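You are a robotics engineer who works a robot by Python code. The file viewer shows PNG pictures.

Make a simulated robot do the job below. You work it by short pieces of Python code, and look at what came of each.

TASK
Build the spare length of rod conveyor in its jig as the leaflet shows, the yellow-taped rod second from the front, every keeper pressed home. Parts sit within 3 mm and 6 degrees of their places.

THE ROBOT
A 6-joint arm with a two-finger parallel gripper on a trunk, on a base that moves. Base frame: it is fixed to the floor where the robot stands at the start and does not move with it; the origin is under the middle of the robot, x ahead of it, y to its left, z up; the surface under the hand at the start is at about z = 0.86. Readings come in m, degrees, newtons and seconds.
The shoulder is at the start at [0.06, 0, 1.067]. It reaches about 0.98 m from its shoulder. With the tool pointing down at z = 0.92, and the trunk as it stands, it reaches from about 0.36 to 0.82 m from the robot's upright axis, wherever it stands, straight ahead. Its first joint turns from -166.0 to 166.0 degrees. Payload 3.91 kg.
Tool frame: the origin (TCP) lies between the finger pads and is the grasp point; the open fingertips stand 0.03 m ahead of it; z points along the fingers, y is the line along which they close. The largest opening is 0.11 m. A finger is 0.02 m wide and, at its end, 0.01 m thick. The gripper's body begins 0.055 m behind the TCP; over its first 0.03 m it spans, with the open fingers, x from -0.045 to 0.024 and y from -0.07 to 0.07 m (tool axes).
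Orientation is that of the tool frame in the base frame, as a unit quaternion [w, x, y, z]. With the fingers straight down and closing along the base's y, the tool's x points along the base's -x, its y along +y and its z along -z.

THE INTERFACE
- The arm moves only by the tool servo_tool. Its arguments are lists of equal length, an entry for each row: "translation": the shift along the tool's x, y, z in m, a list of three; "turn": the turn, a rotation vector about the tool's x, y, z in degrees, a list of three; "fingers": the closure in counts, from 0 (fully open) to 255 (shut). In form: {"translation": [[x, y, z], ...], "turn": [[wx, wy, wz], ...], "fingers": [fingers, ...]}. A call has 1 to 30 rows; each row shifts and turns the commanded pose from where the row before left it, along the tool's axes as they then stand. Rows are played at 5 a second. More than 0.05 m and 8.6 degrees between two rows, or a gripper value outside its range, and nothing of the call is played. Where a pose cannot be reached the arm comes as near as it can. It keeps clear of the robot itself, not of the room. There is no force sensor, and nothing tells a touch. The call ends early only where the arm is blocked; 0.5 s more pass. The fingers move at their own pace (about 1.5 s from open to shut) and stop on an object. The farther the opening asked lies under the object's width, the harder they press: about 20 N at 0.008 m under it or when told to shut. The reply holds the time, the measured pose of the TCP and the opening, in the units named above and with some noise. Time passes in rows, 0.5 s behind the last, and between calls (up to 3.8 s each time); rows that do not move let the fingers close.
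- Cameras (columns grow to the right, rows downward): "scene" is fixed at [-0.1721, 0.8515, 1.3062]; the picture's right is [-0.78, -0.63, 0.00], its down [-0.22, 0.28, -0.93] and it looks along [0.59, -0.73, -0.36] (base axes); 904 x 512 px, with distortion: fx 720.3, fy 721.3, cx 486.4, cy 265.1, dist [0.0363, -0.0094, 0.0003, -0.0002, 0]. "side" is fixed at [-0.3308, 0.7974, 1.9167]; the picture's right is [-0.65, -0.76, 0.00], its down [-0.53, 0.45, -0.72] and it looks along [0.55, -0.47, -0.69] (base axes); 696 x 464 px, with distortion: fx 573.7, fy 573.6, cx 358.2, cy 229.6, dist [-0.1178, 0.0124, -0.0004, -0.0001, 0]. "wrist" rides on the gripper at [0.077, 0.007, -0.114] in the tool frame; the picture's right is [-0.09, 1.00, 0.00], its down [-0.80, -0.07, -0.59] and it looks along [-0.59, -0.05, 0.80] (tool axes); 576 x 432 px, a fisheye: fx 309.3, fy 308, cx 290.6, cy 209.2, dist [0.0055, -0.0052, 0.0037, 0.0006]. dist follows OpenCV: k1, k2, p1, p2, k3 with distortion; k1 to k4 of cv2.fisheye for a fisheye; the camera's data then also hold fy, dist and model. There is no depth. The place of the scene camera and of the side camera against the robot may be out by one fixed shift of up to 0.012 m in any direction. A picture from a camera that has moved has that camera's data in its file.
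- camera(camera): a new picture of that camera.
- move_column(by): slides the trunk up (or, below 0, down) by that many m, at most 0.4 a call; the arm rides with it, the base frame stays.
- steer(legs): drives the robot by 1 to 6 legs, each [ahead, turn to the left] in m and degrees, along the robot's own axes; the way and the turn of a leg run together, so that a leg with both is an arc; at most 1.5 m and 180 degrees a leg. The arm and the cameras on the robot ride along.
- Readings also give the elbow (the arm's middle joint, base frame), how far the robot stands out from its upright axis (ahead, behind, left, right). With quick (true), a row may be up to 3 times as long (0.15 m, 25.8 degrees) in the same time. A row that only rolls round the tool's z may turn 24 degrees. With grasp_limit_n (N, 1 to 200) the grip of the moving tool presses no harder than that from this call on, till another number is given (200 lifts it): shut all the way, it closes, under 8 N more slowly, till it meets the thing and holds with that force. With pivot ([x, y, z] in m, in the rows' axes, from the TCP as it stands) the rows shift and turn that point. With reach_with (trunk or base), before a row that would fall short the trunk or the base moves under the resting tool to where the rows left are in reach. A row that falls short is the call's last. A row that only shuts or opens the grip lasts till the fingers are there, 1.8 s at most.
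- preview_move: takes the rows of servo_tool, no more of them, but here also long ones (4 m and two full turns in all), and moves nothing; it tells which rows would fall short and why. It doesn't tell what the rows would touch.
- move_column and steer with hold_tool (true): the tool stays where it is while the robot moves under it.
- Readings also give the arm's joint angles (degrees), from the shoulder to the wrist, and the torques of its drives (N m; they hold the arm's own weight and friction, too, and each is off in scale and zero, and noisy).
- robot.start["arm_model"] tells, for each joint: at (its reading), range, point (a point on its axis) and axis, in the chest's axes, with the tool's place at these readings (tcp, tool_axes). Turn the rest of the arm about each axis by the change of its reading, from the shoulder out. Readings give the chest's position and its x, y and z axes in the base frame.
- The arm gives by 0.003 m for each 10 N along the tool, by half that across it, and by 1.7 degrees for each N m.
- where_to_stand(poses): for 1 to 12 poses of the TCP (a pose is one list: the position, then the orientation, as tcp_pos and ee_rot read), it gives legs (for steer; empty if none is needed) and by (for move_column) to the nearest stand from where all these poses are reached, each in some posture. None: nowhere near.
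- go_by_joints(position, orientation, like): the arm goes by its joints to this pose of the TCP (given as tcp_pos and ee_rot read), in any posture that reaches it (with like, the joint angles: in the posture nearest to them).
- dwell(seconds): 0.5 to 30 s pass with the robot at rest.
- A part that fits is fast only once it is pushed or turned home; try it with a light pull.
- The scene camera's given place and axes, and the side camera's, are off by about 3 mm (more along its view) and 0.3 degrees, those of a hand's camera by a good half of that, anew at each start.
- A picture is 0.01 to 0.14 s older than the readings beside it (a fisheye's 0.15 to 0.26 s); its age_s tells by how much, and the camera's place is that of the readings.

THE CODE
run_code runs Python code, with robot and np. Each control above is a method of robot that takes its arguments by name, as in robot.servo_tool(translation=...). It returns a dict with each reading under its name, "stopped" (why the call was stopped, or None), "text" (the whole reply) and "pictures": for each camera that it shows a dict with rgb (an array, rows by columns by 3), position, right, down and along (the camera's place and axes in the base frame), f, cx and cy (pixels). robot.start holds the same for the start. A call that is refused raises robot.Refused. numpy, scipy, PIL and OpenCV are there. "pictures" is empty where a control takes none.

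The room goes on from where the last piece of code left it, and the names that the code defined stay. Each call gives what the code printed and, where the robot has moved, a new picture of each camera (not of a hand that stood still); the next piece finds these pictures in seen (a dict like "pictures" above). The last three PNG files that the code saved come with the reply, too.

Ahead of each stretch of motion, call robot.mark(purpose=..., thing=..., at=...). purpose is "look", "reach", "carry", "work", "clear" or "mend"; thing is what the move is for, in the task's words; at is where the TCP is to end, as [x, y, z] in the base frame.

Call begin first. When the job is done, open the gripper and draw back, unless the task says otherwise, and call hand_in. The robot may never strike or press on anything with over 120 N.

Request:
begin()

```text
The code runs in /workdir/runs/start0.
clock: 0.0
tcp_pos: [0.4669, -0.1646, 1.1653]
ee_rot: [-0.001, 0.0, 1.0, 0.0]
finger_gap: 0.11
joint angles: [21.9, 5.9, 0.0, 104.2, 0.0, 69.9, -21.9]
joint torques: [-0.23, -8.79, -0.1, -11.62, 0.08, 0.24, -0.61]
elbow: [0.1342, -0.0296, 1.4616]
trunk travel left (down, up): [-0.492, 0.118]
robot x, y, heading: [0.0025, 0.0041, 0.2]
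stands out: [0.518, 0.26, 0.263, 0.263]
chest position: [-0.0, -0.0004, 1.0665]
chest axes: [[1.0, 0.0, -0.0001], [0.0, 1.0, 0.0], [0.0001, 0.0, 1.0]]
at 0 s; pictures: scene, wrist, side
```

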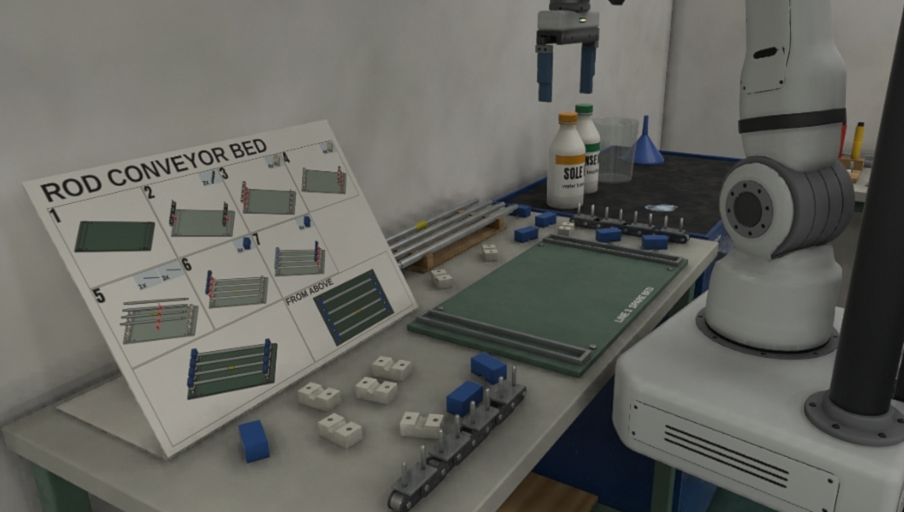

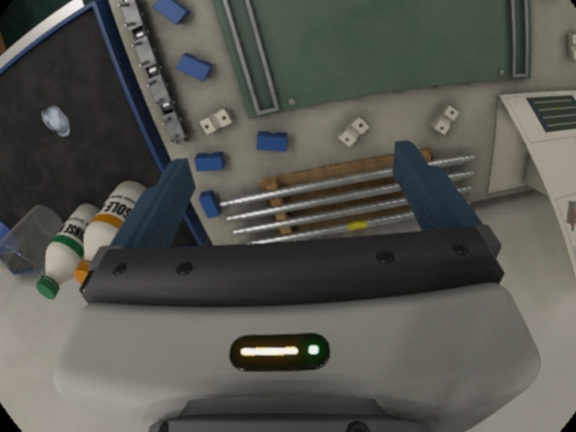

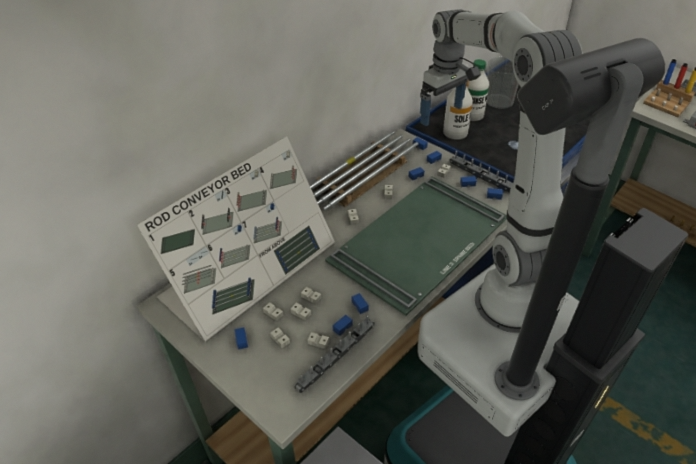

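```python
import cv2, os
from PIL import Image
print(robot.start.keys())
for k,v in robot.start.items():
    if k!='pictures': print(k, v)
P=robot.start['pictures']
for k in P:
    print(k,{a:b for a,b in P[k].items() if a!='rgb'})
def crop(img,x0,y0,x1,y1,s,name):
    c=cv2.resize(img[y0:y1,x0:x1],None,fx=s,fy=s,interpolation=cv2.INTER_CUBIC)
    Image.fromarray(c).save(name)
crop(P['scene']['rgb'],10,110,430,470,3.5,'a.png')
crop(P['side']['rgb'],130,125,345,345,5,'b.png')
print(os.getcwd(),os.listdir('.'))
```

```text
dict_keys(['stopped', 'text', 'clock', 'tcp_pos', 'ee_rot', 'finger_gap', 'joint angles', 'joint torques', 'elbow', 'trunk travel left (down, up)', 'robot x, y, heading', 'stands out', 'chest position', 'chest axes', 'pictures', 'arm_model'])
stopped None
text clock: 0.0
tcp_pos: [0.4669, -0.1646, 1.1653]
ee_rot: [-0.001, 0.0, 1.0, 0.0]
finger_gap: 0.11
joint angles: [21.9, 5.9, 0.0, 104.2, 0.0, 69.9, -21.9]
joint torques: [-0.23, -8.79, -0.1, -11.62, 0.08, 0.24, -0.61]
elbow: [0.1342, -0.0296, 1.4616]
trunk travel left (down, up): [-0.492, 0.118]
robot x, y, heading: [0.0025, 0.0041, 0.2]
stands out: [0.518, 0.26, 0.263, 0.263]
chest position: [-0.0, -0.0004, 1.0665]
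chest axes: [[1.0, 0.0, -0.0001], [0.0, 1.0, 0.0], [0.0001, 0.0, 1.0]]
clock 0.0
tcp_pos [0.4669, -0.1646, 1.1653]
ee_rot [-0.001, 0.0, 1.0, 0.0]
finger_gap 0.11
joint angles [21.9, 5.9, 0.0, 104.2, 0.0, 69.9, -21.9]
joint torques [-0.23, -8.79, -0.1, -11.62, 0.08, 0.24, -0.61]
elbow [0.1342, -0.0296, 1.4616]
trunk travel left (down, up) [-0.492, 0.118]
robot x, y, heading [0.0025, 0.0041, 0.2]
stands out [0.518, 0.26, 0.263, 0.263]
chest position [-0.0, -0.0004, 1.0665]
chest axes [[1.0, 0.0, -0.0001], [0.0, 1.0, 0.0], [0.0001, 0.0, 1.0]]
arm_model {'at': [21.92, 5.89, 0.0, 104.23, 0.0, 69.87, -21.92], 'range': [[-164.0, 164.0], [-84.0, 118.0], [0.0, 0.0], [2.0, 147.0], [-164.0, 164.0], [-115.0, 115.0], [-172.0, 172.0]], 'point': [[0.0599, 0.0, -0.1598], [0.0599, 0.0, 0.0002], [0.0713, -0.0046, 0.1195], [0.1328, -0.0294, 0.3942], [0.248, -0.0757, 0.3889], [0.4672, -0.1639, 0.3024], [0.4672, -0.164, 0.2324]], 'axis': [[0.0001, 0.0, -1.0], [0.3734, 0.9277, 0.0], [0.0, 0.0, 0.0], [0.3734, 0.9277, 0.0], [0.8711, -0.3506, -0.344], [0.3733, 0.9277, 0.0], [0.0001, -0.0001, -1.0]], 'slides': [False, False, False, False, False, False, False], 'tcp': [0.4672, -0.164, 0.0974], 'tool_axes': [[-1.0, 0.0001, -0.0001], [0.0001, 1.0, -0.0001], [0.0001, -0.0001, -1.0]]}
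scene {'position': array([-0.1721,  0.8515,  1.3062]), 'right': array([-0.7772, -0.6293,  0.    ]), 'down': array([-0.2245,  0.2772, -0.9342]), 'along': array([ 0.5879, -0.7261, -0.3567]), 'f': 720.3, 'cx': 486.4, 'cy': 265.1, 'fy': 721.3, 'dist': array([ 0.0363, -0.0094,  0.0003, -0.0002,  0.    ]), 'model': 'radial', 'age_s': 0.109}
wrist {'position': array([ 0.3893, -0.1572,  1.2782]), 'right': array([ 8.820e-02,  9.961e-01, -2.000e-04]), 'down': array([ 0.8011, -0.0708,  0.5942]), 'along': array([ 0.5919, -0.0526, -0.8042]), 'f': 309.3, 'cx': 290.6, 'cy': 209.2, 'fy': 308.0, 'dist': array([ 0.0055, -0.0052,  0.0037,  0.0006]), 'model': 'fisheye', 'age_s': 0.189}
side {'position': array([-0.3308,  0.7974,  1.9167]), 'right': array([-0.6474, -0.7621,  0.    ]), 'down': array([-0.5266,  0.4473, -0.7229]), 'along': array([ 0.5509, -0.468 , -0.691 ]), 'f': 573.7, 'cx': 358.2, 'cy': 229.6, 'fy': 573.6, 'dist': array([-1.178e-01,  1.240e-02, -4.000e-04, -1.000e-04,  0.000e+00]), 'model': 'radial', 'age_s': 0.1}
/workdir/runs/start0 ['now.json', '.link', '.new', 'a.png', '.mark', '.shown', 'printed.txt', 'pics', 'b.png']
at 0 s; pictures: a.png, b.png
```

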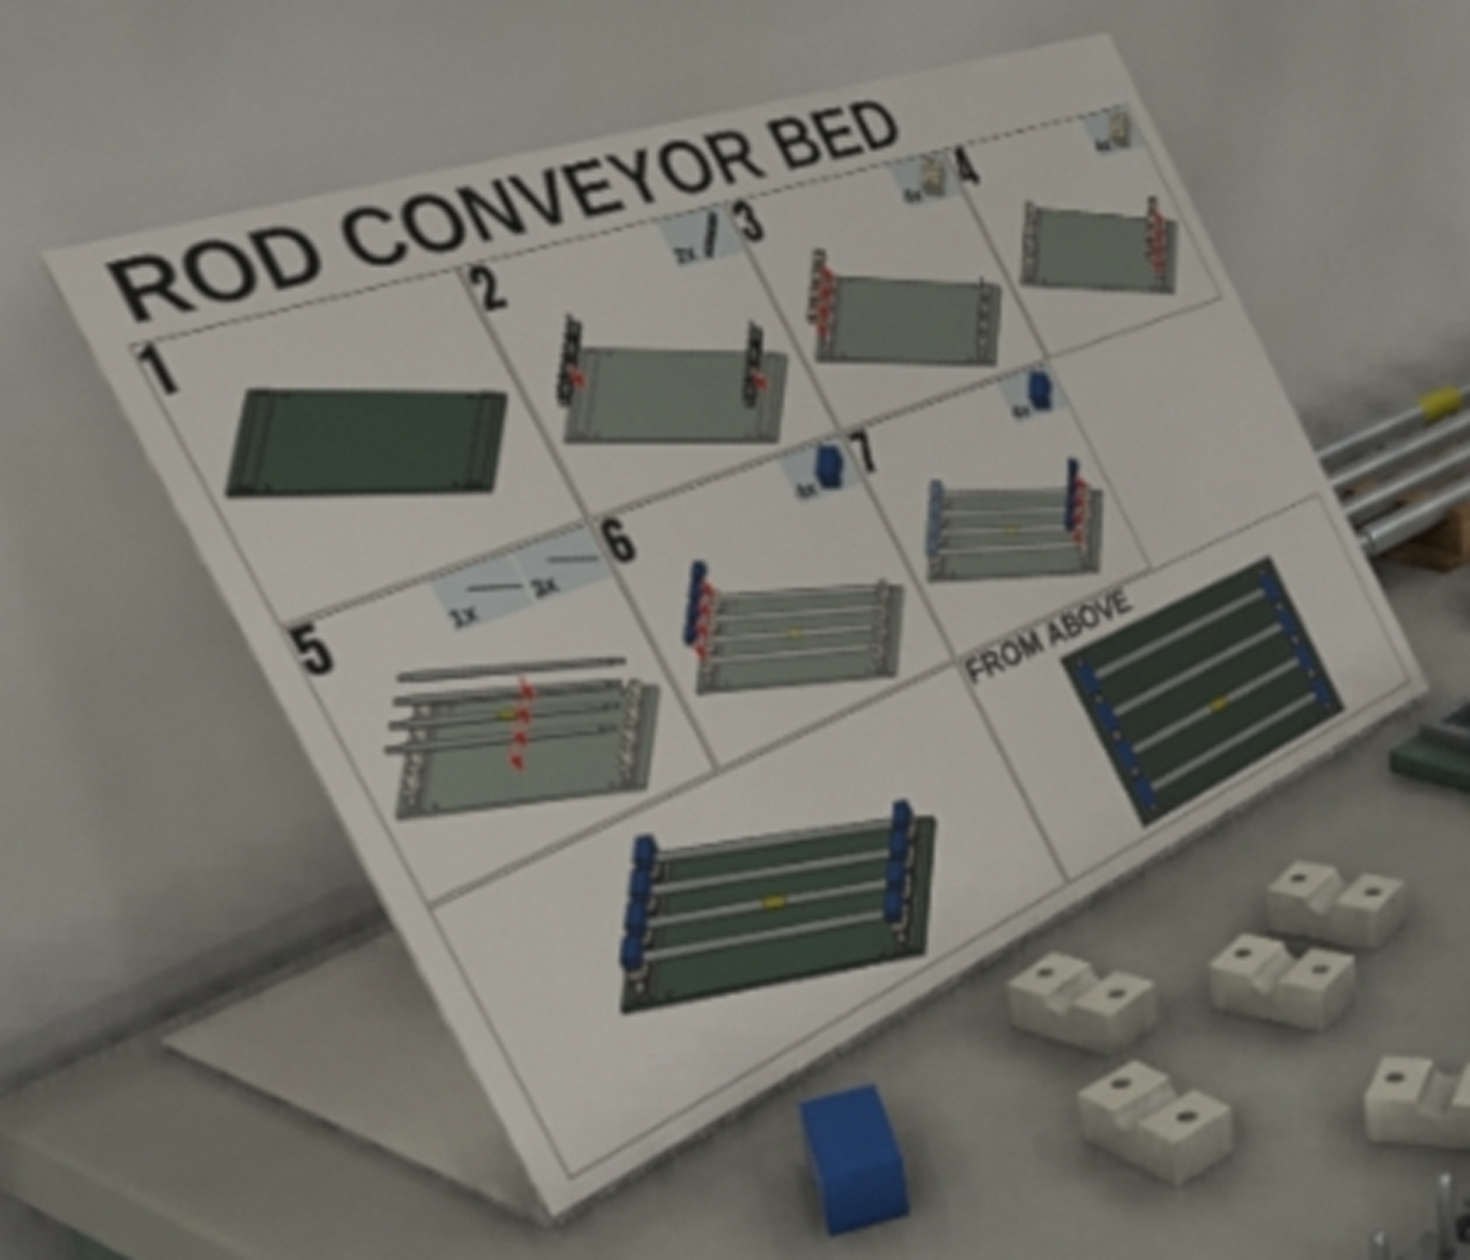

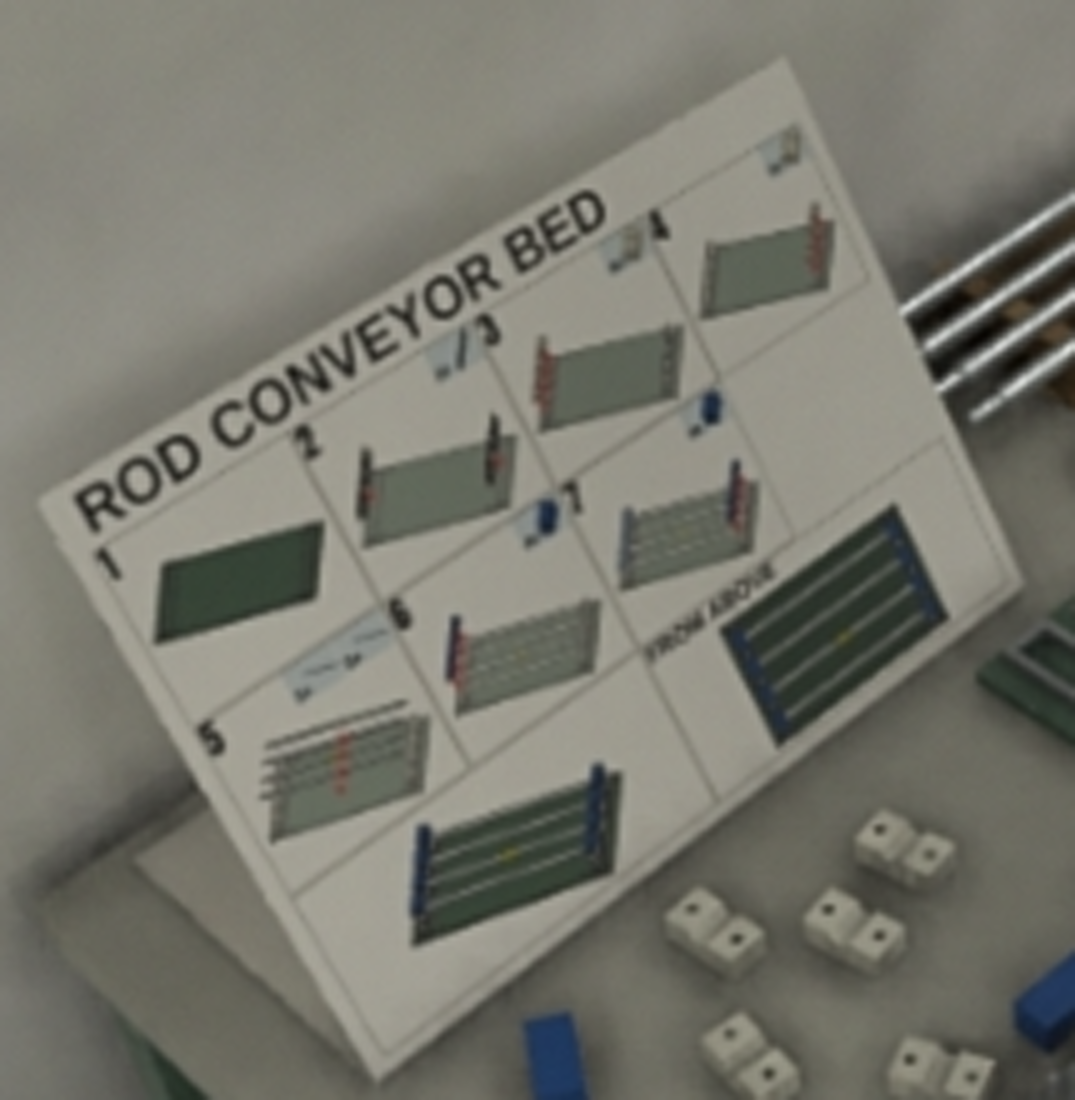

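```python
def avg(cam,n=8):
    ims=[];
    for i in range(n):
        r=robot.camera(camera=cam); p=r['pictures'][cam]; ims.append(p['rgb'].astype(np.float32))
    q=dict(p); q['rgb']=np.clip(np.mean(ims,0)+0.5,0,255).astype(np.uint8); q['f32']=np.mean(ims,0)
    return q
S0=avg('scene');D0=avg('side');W0=avg('wrist')
crop(S0['rgb'],220,330,560,512,4.5,'a.png')
crop(S0['rgb'],380,170,730,390,4.5,'b.png')
crop(W0['rgb'],100,0,576,260,3.2,'c.png')
print(robot.camera(camera='wrist')['text'])
```

```text
taken
at 0 s; pictures: a.png, b.png, c.png
```

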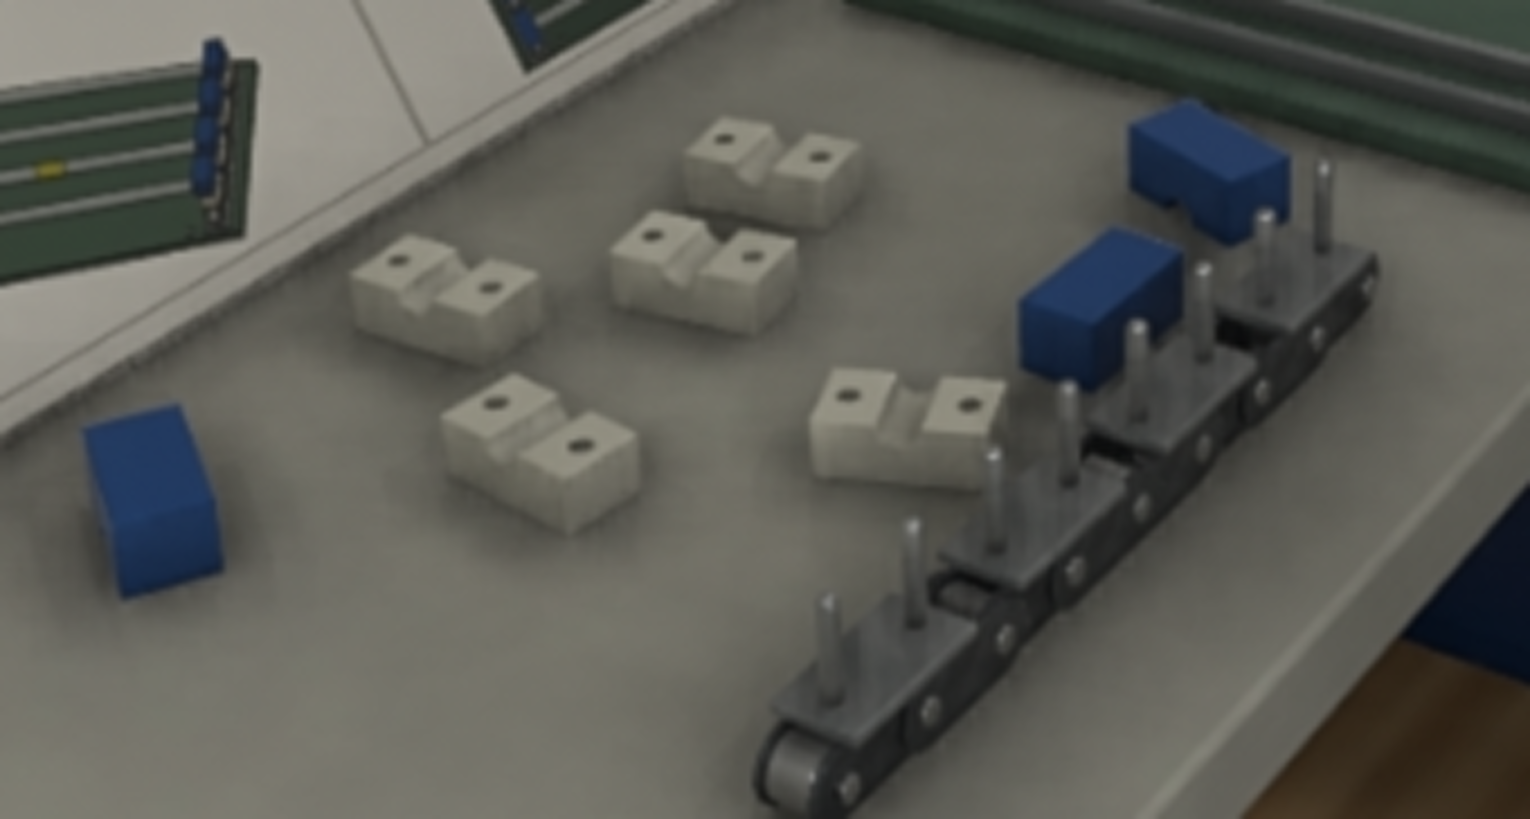

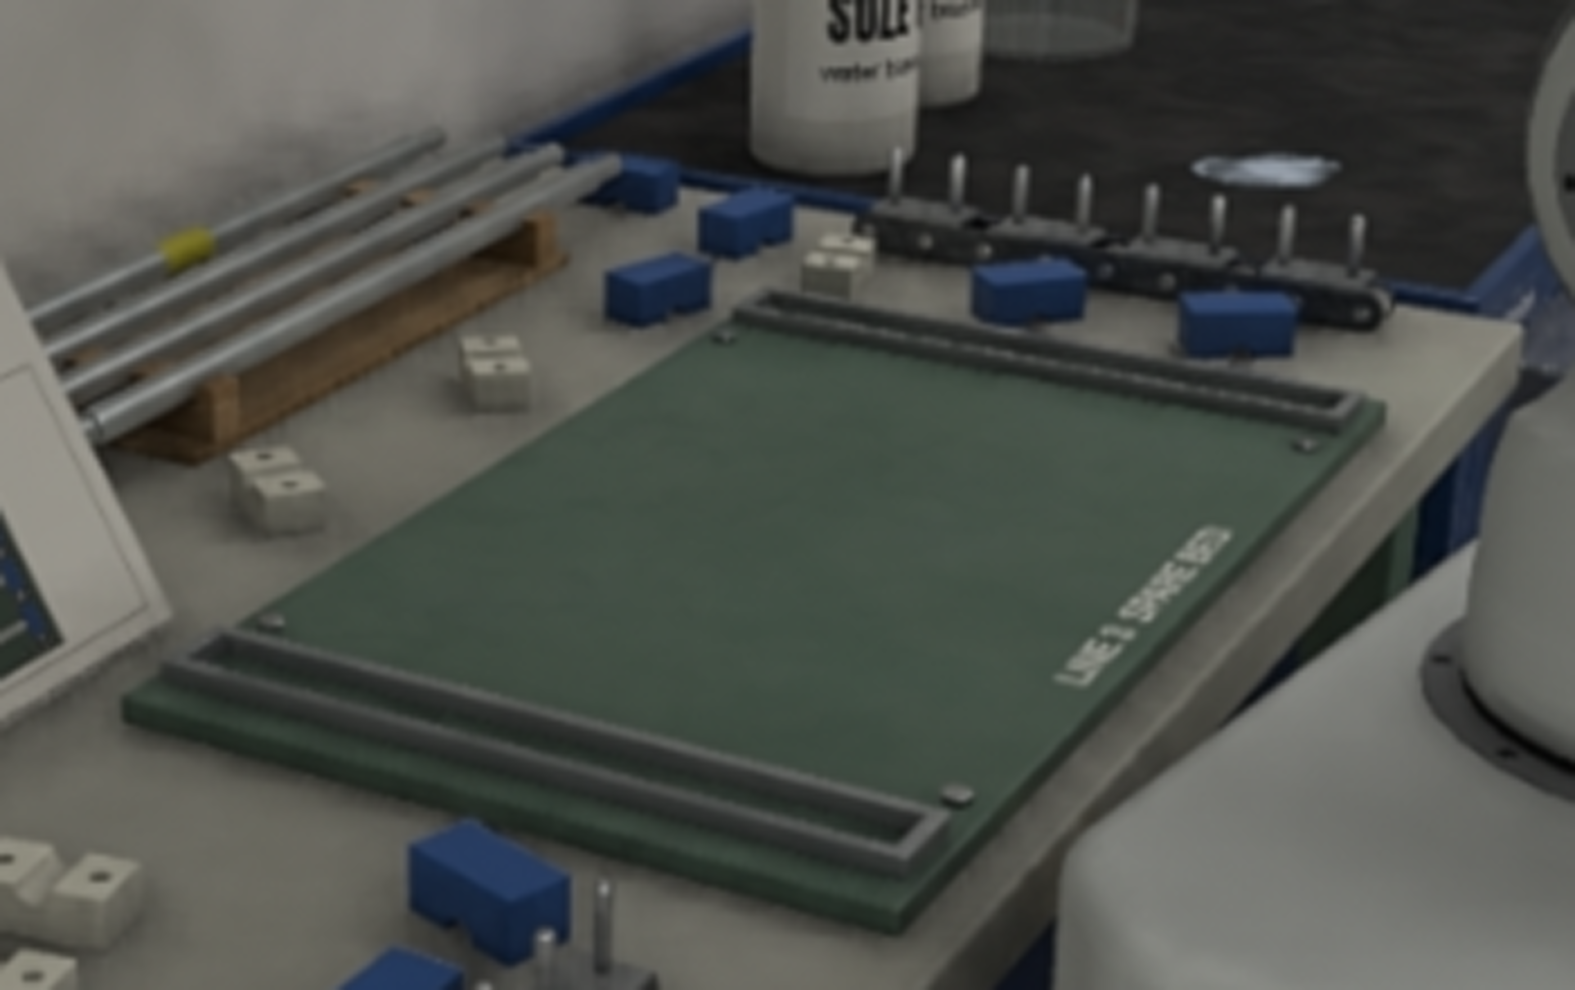

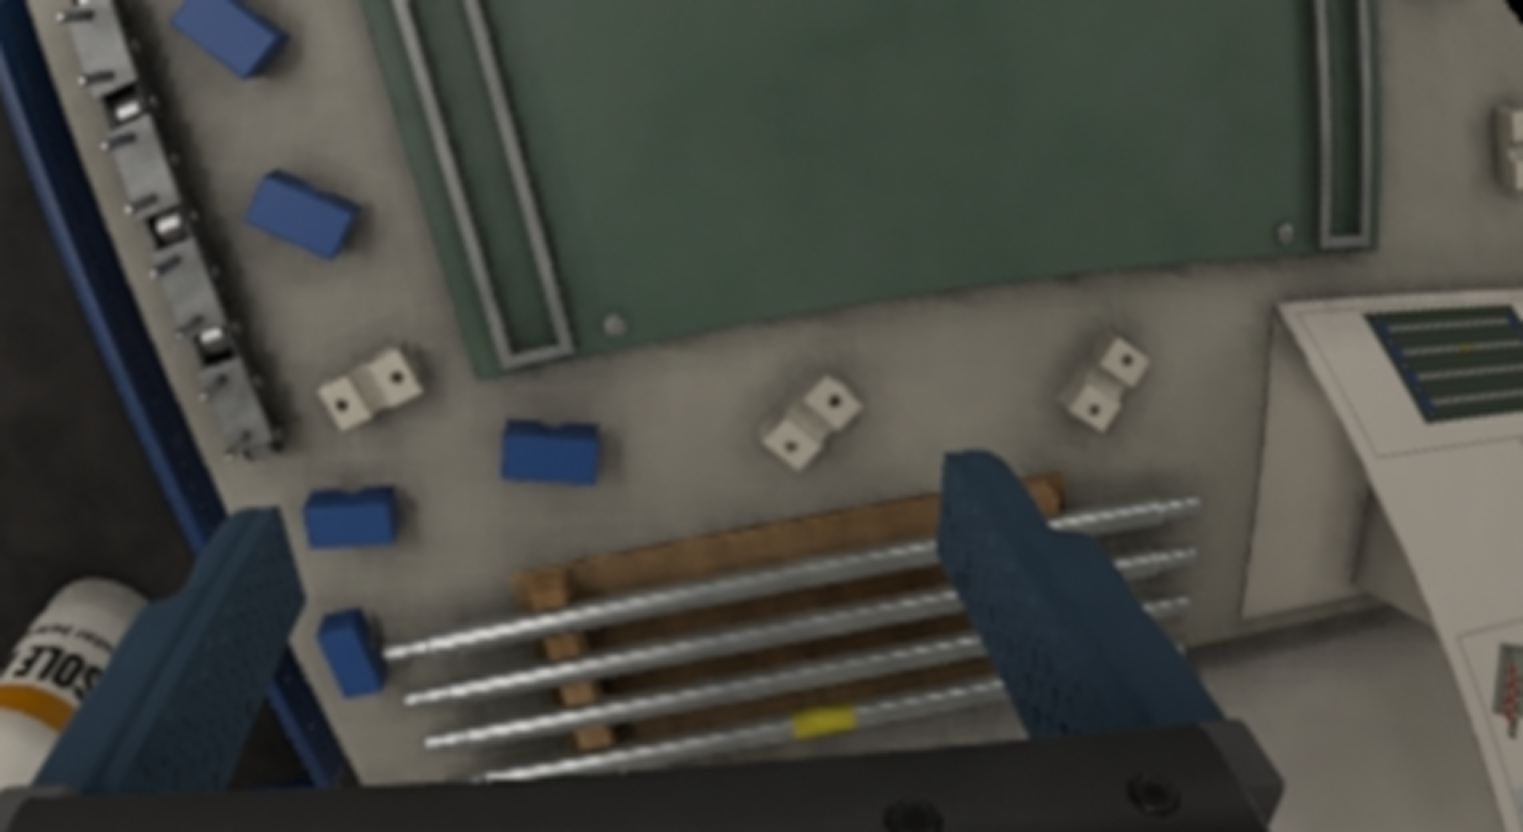

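```python
from scipy.spatial.transform import Rotation as Rot
from scipy.optimize import least_squares
def camR(c):
    M=np.array([c['right'],c['down'],c['along']],float)
    u,s,vt=np.linalg.svd(M); return u@vt
def proj(c,X):
    X=np.asarray(X,float); sh=X.shape[:-1]
    q=(X.reshape(-1,3)-np.asarray(c['position']))@camR(c).T
    d=c['dist']
    if c['model']=='fisheye':
        r=np.hypot(q[:,0],q[:,1])+1e-12; th=np.arctan2(r,q[:,2])
        td=th*(1+d[0]*th**2+d[1]*th**4+d[2]*th**6+d[3]*th**8)
        x=q[:,0]/r*td;y=q[:,1]/r*td
    else:
        a=q[:,0]/q[:,2];b=q[:,1]/q[:,2];r2=a*a+b*b
        k=1+d[0]*r2+d[1]*r2**2+d[4]*r2**3
        x=a*k+2*d[2]*a*b+d[3]*(r2+2*a*a);y=b*k+d[2]*(r2+2*b*b)+2*d[3]*a*b
    return np.stack([c['f']*x+c['cx'],c['fy']*y+c['cy']],-1).reshape(sh+(2,))
def ray(c,uv):
    uv=np.asarray(uv,float).reshape(-1,2);d=c['dist']
    x=(uv[:,0]-c['cx'])/c['f'];y=(uv[:,1]-c['cy'])/c['fy']
    if c['model']=='fisheye':
        td=np.hypot(x,y)+1e-12;th=td.copy()
        for i in range(20): th=td/(1+d[0]*th**2+d[1]*th**4+d[2]*th**6+d[3]*th**8)
        q=np.stack([x/td*np.sin(th),y/td*np.sin(th),np.cos(th)],-1)
    else:
        a=x.copy();b=y.copy()
        for i in range(30):
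            r2=a*a+b*b;k=1+d[0]*r2+d[1]*r2**2+d[4]*r2**3
            a,b=(x-2*d[2]*a*b-d[3]*(r2+2*a*a))/k,(y-d[2]*(r2+2*b*b)-2*d[3]*a*b)/k
        q=np.stack([a,b,np.ones_like(a)],-1);q/=np.linalg.norm(q,axis=1)[:,None]
    return q@camR(c)
def onz(c,uv,z):
    r=ray(c,uv);p=np.asarray(c['position']);t=(z-p[2])/r[:,2]
    return (p+r*t[:,None]).squeeze()
def tri(obs):
    A=np.zeros((3,3));b=np.zeros(3)
    for c,uv in obs:
        r=ray(c,uv)[0];M=np.eye(3)-np.outer(r,r);A+=M;b+=M@np.asarray(c['position'])
    X=np.linalg.solve(A,b)
    return X,[np.round(proj(c,X)-uv,1) for c,uv in obs]
def ortho(c,x0,x1,y0,y1,z,res,grid=0.05,gain=1.0,name=None):
    # picture: up = +x, left = +y
    xs=np.arange(x1,x0,-res);ys=np.arange(y1,y0,-res)
    X,Y=np.meshgrid(xs,ys,indexing='ij')
    uv=proj(c,np.stack([X,Y,np.full_like(X,z)],-1)).astype(np.float32)
    im=cv2.remap(c.get('f32',c['rgb']).astype(np.float32),uv[...,0],uv[...,1],cv2.INTER_CUBIC)
    im=np.ascontiguousarray(np.clip(im*gain,0,255).astype(np.uint8))
    if grid:
        for x in np.arange(np.ceil(x0/grid)*grid,x1,grid):
            v=int(round((x1-x)/res));cv2.line(im,(0,v),(12,v),(255,255,0),1);cv2.putText(im,'%.3f'%x,(14,v+4),0,0.4,(255,255,0),1)
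            for y in np.arange(np.ceil(y0/grid)*grid,y1,grid):
                u=int(round((y1-y)/res));cv2.drawMarker(im,(u,v),(255,0,0),cv2.MARKER_CROSS,5,1)
        for y in np.arange(np.ceil(y0/grid)*grid,y1,grid):
            u=int(round((y1-y)/res));cv2.line(im,(u,0),(u,12),(255,255,0),1);cv2.putText(im,'%.3f'%y,(u-20,24),0,0.4,(255,255,0),1)
    if name: Image.fromarray(im).save(name)
    return im
np.set_printoptions(precision=4,suppress=True,linewidth=160)
for c,n in((S0,'a.png'),(D0,'b.png'),(W0,'c.png')):
    ortho(c,0.15,0.85,-0.55,0.7,0.875,0.0008,gain=1.4,name=n)
```

```text
at 0 s; pictures: a.png, b.png, c.png
```

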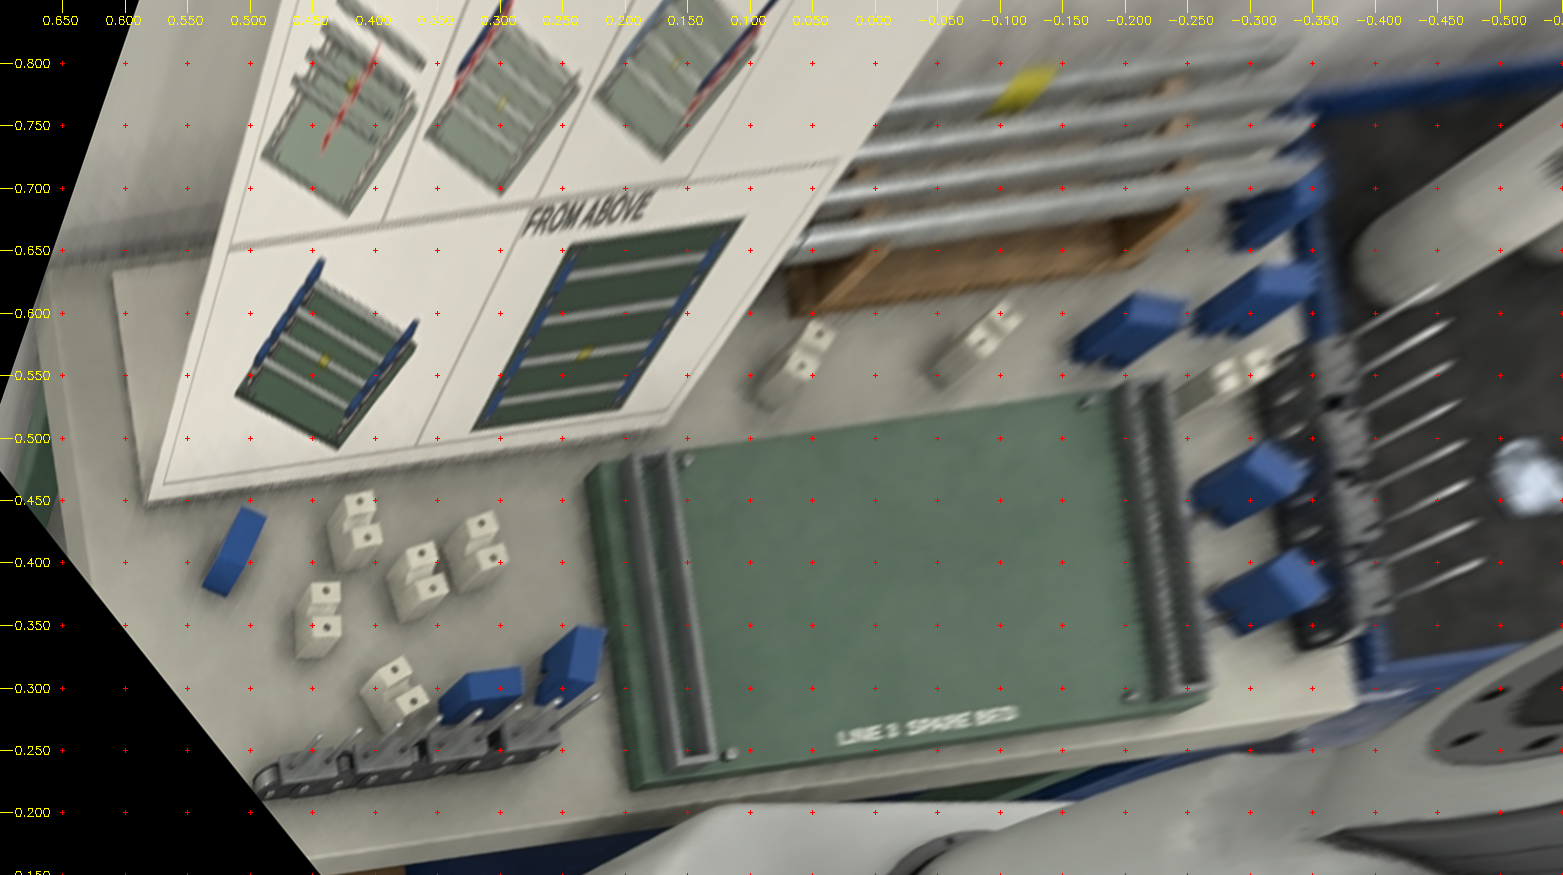

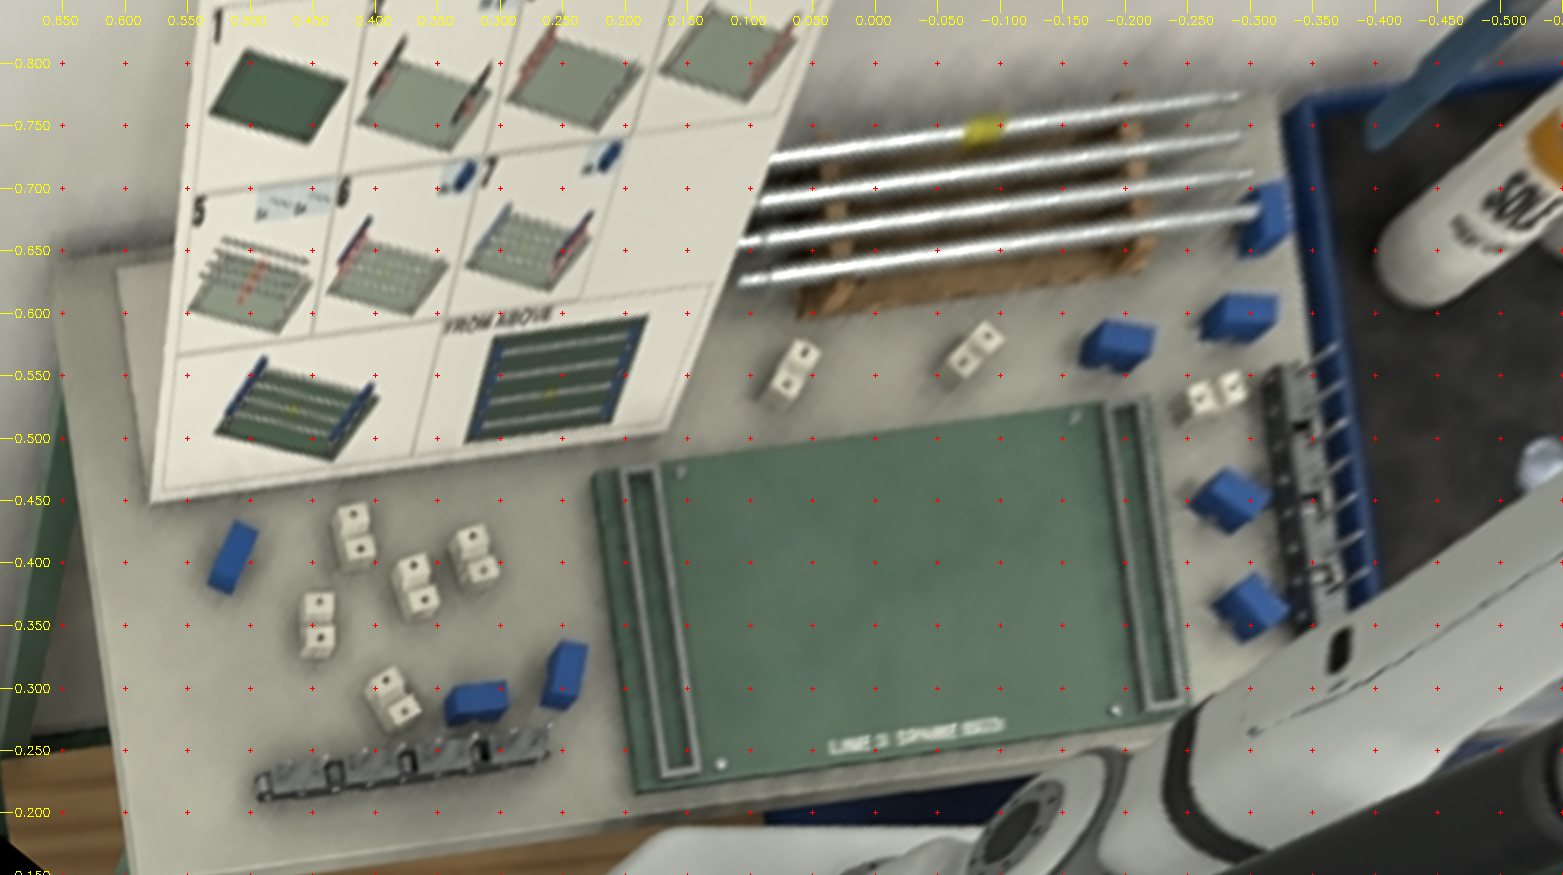

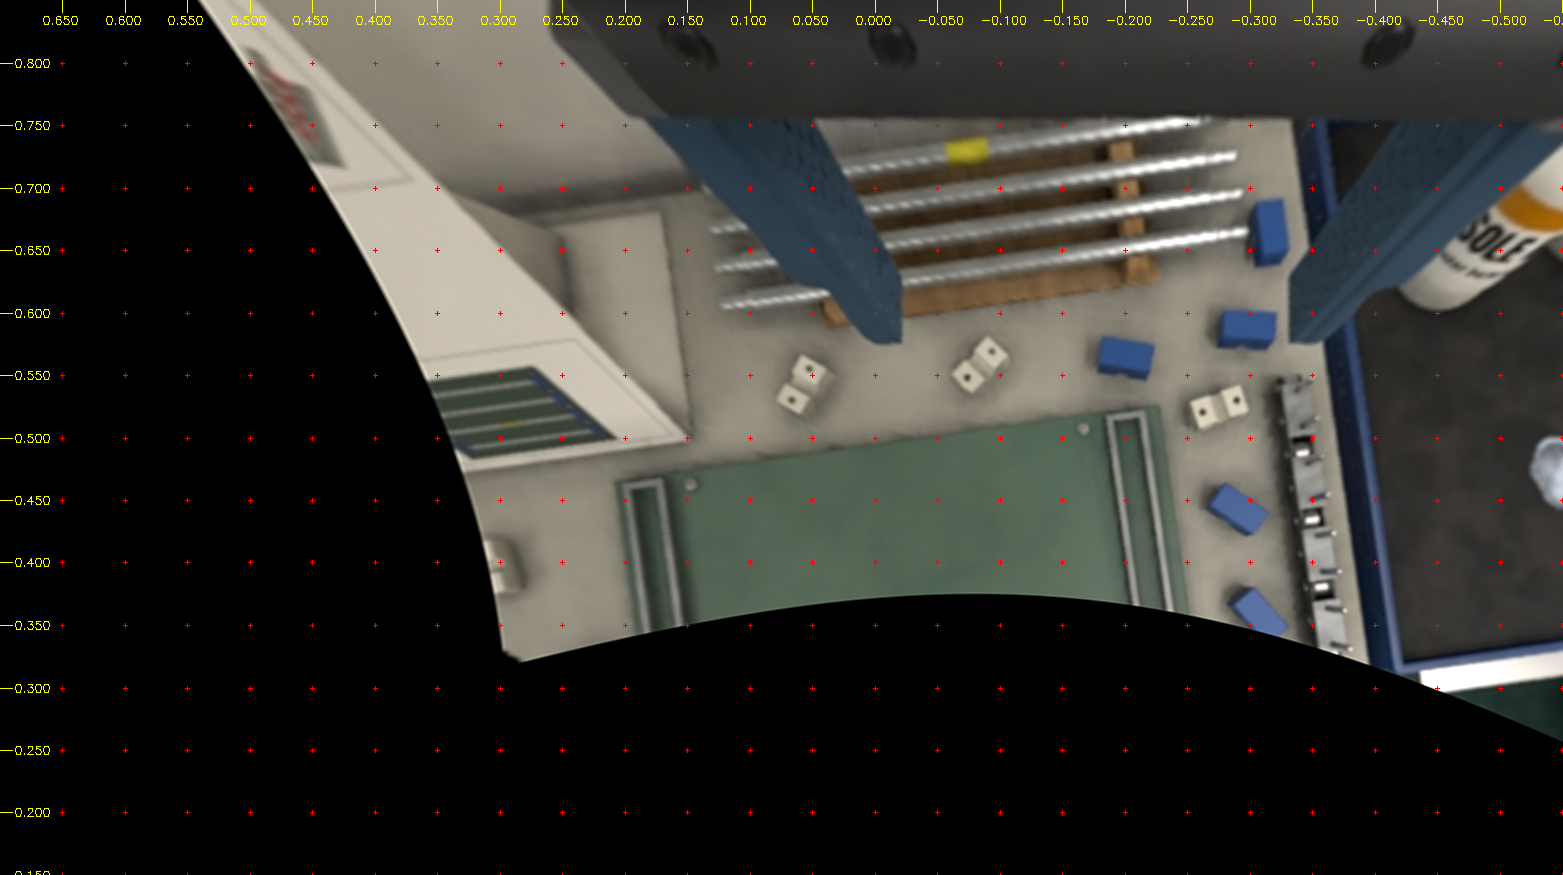

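```python
def zoom(c,x0,y0,x1,y1,s,name=None,gain=1.4,pts=None,lines=None,tick=10):
    img=c.get('f32',c['rgb']).astype(np.float32)
    M=np.array([[s,0,-x0*s],[0,s,-y0*s]],float)
    im=cv2.warpAffine(img,M,(int((x1-x0)*s),int((y1-y0)*s)),flags=cv2.INTER_CUBIC)
    im=np.ascontiguousarray(np.clip(im*gain,0,255).astype(np.uint8))
    if tick:
        for x in range(int(np.ceil(x0/tick)*tick),int(x1),tick):
            u=int((x-x0)*s);cv2.line(im,(u,0),(u,8),(255,255,0),1);cv2.putText(im,str(x),(u-12,20),0,0.4,(255,255,0),1)
        for y in range(int(np.ceil(y0/tick)*tick),int(y1),tick):
            v=int((y-y0)*s);cv2.line(im,(0,v),(8,v),(255,255,0),1);cv2.putText(im,str(y),(10,v+4),0,0.4,(255,255,0),1)
    if pts is not None:
        for p in np.asarray(pts).reshape(-1,2):
            cv2.circle(im,(int((p[0]-x0)*s*16),int((p[1]-y0)*s*16)),2*16,(255,0,0),-1,cv2.LINE_AA,4)
    if lines is not None:
        for L in lines:
            L=((np.asarray(L)-[x0,y0])*s*16).astype(np.int32)
            cv2.polylines(im,[L],False,(255,0,0),1,cv2.LINE_AA,4)
    if name: Image.fromarray(im).save(name)
    return im
def gray(c): return c.get('f32',c['rgb']).astype(np.float32).mean(2)
def blob(c,uv,r=3,sign=-1):
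    g=gray(c)*sign; u,v=uv
    gs=cv2.GaussianBlur(g,(0,0),0.7)
    i0,j0=int(round(v)),int(round(u));w=gs[i0-r:i0+r+1,j0-r:j0+r+1]
    i,j=np.unravel_index(np.argmax(w),w.shape);i0+=i-r;j0+=j-r
    w=g[i0-2:i0+3,j0-2:j0+3];w=np.clip(w-(w.max()*0.35+np.percentile(w,20)*0.65),0,None)
    I,J=np.mgrid[-2:3,-2:3]
    return np.array([j0+(w*J).sum()/w.sum(),i0+(w*I).sum()/w.sum()])
zoom(D0,225,270,385,400,9,'a.png')
zoom(D0,335,125,515,235,8,'b.png')
zoom(S0,400,190,700,300,5,'c.png',tick=20)
```

```text
at 0 s; pictures: a.png, b.png, c.png
```

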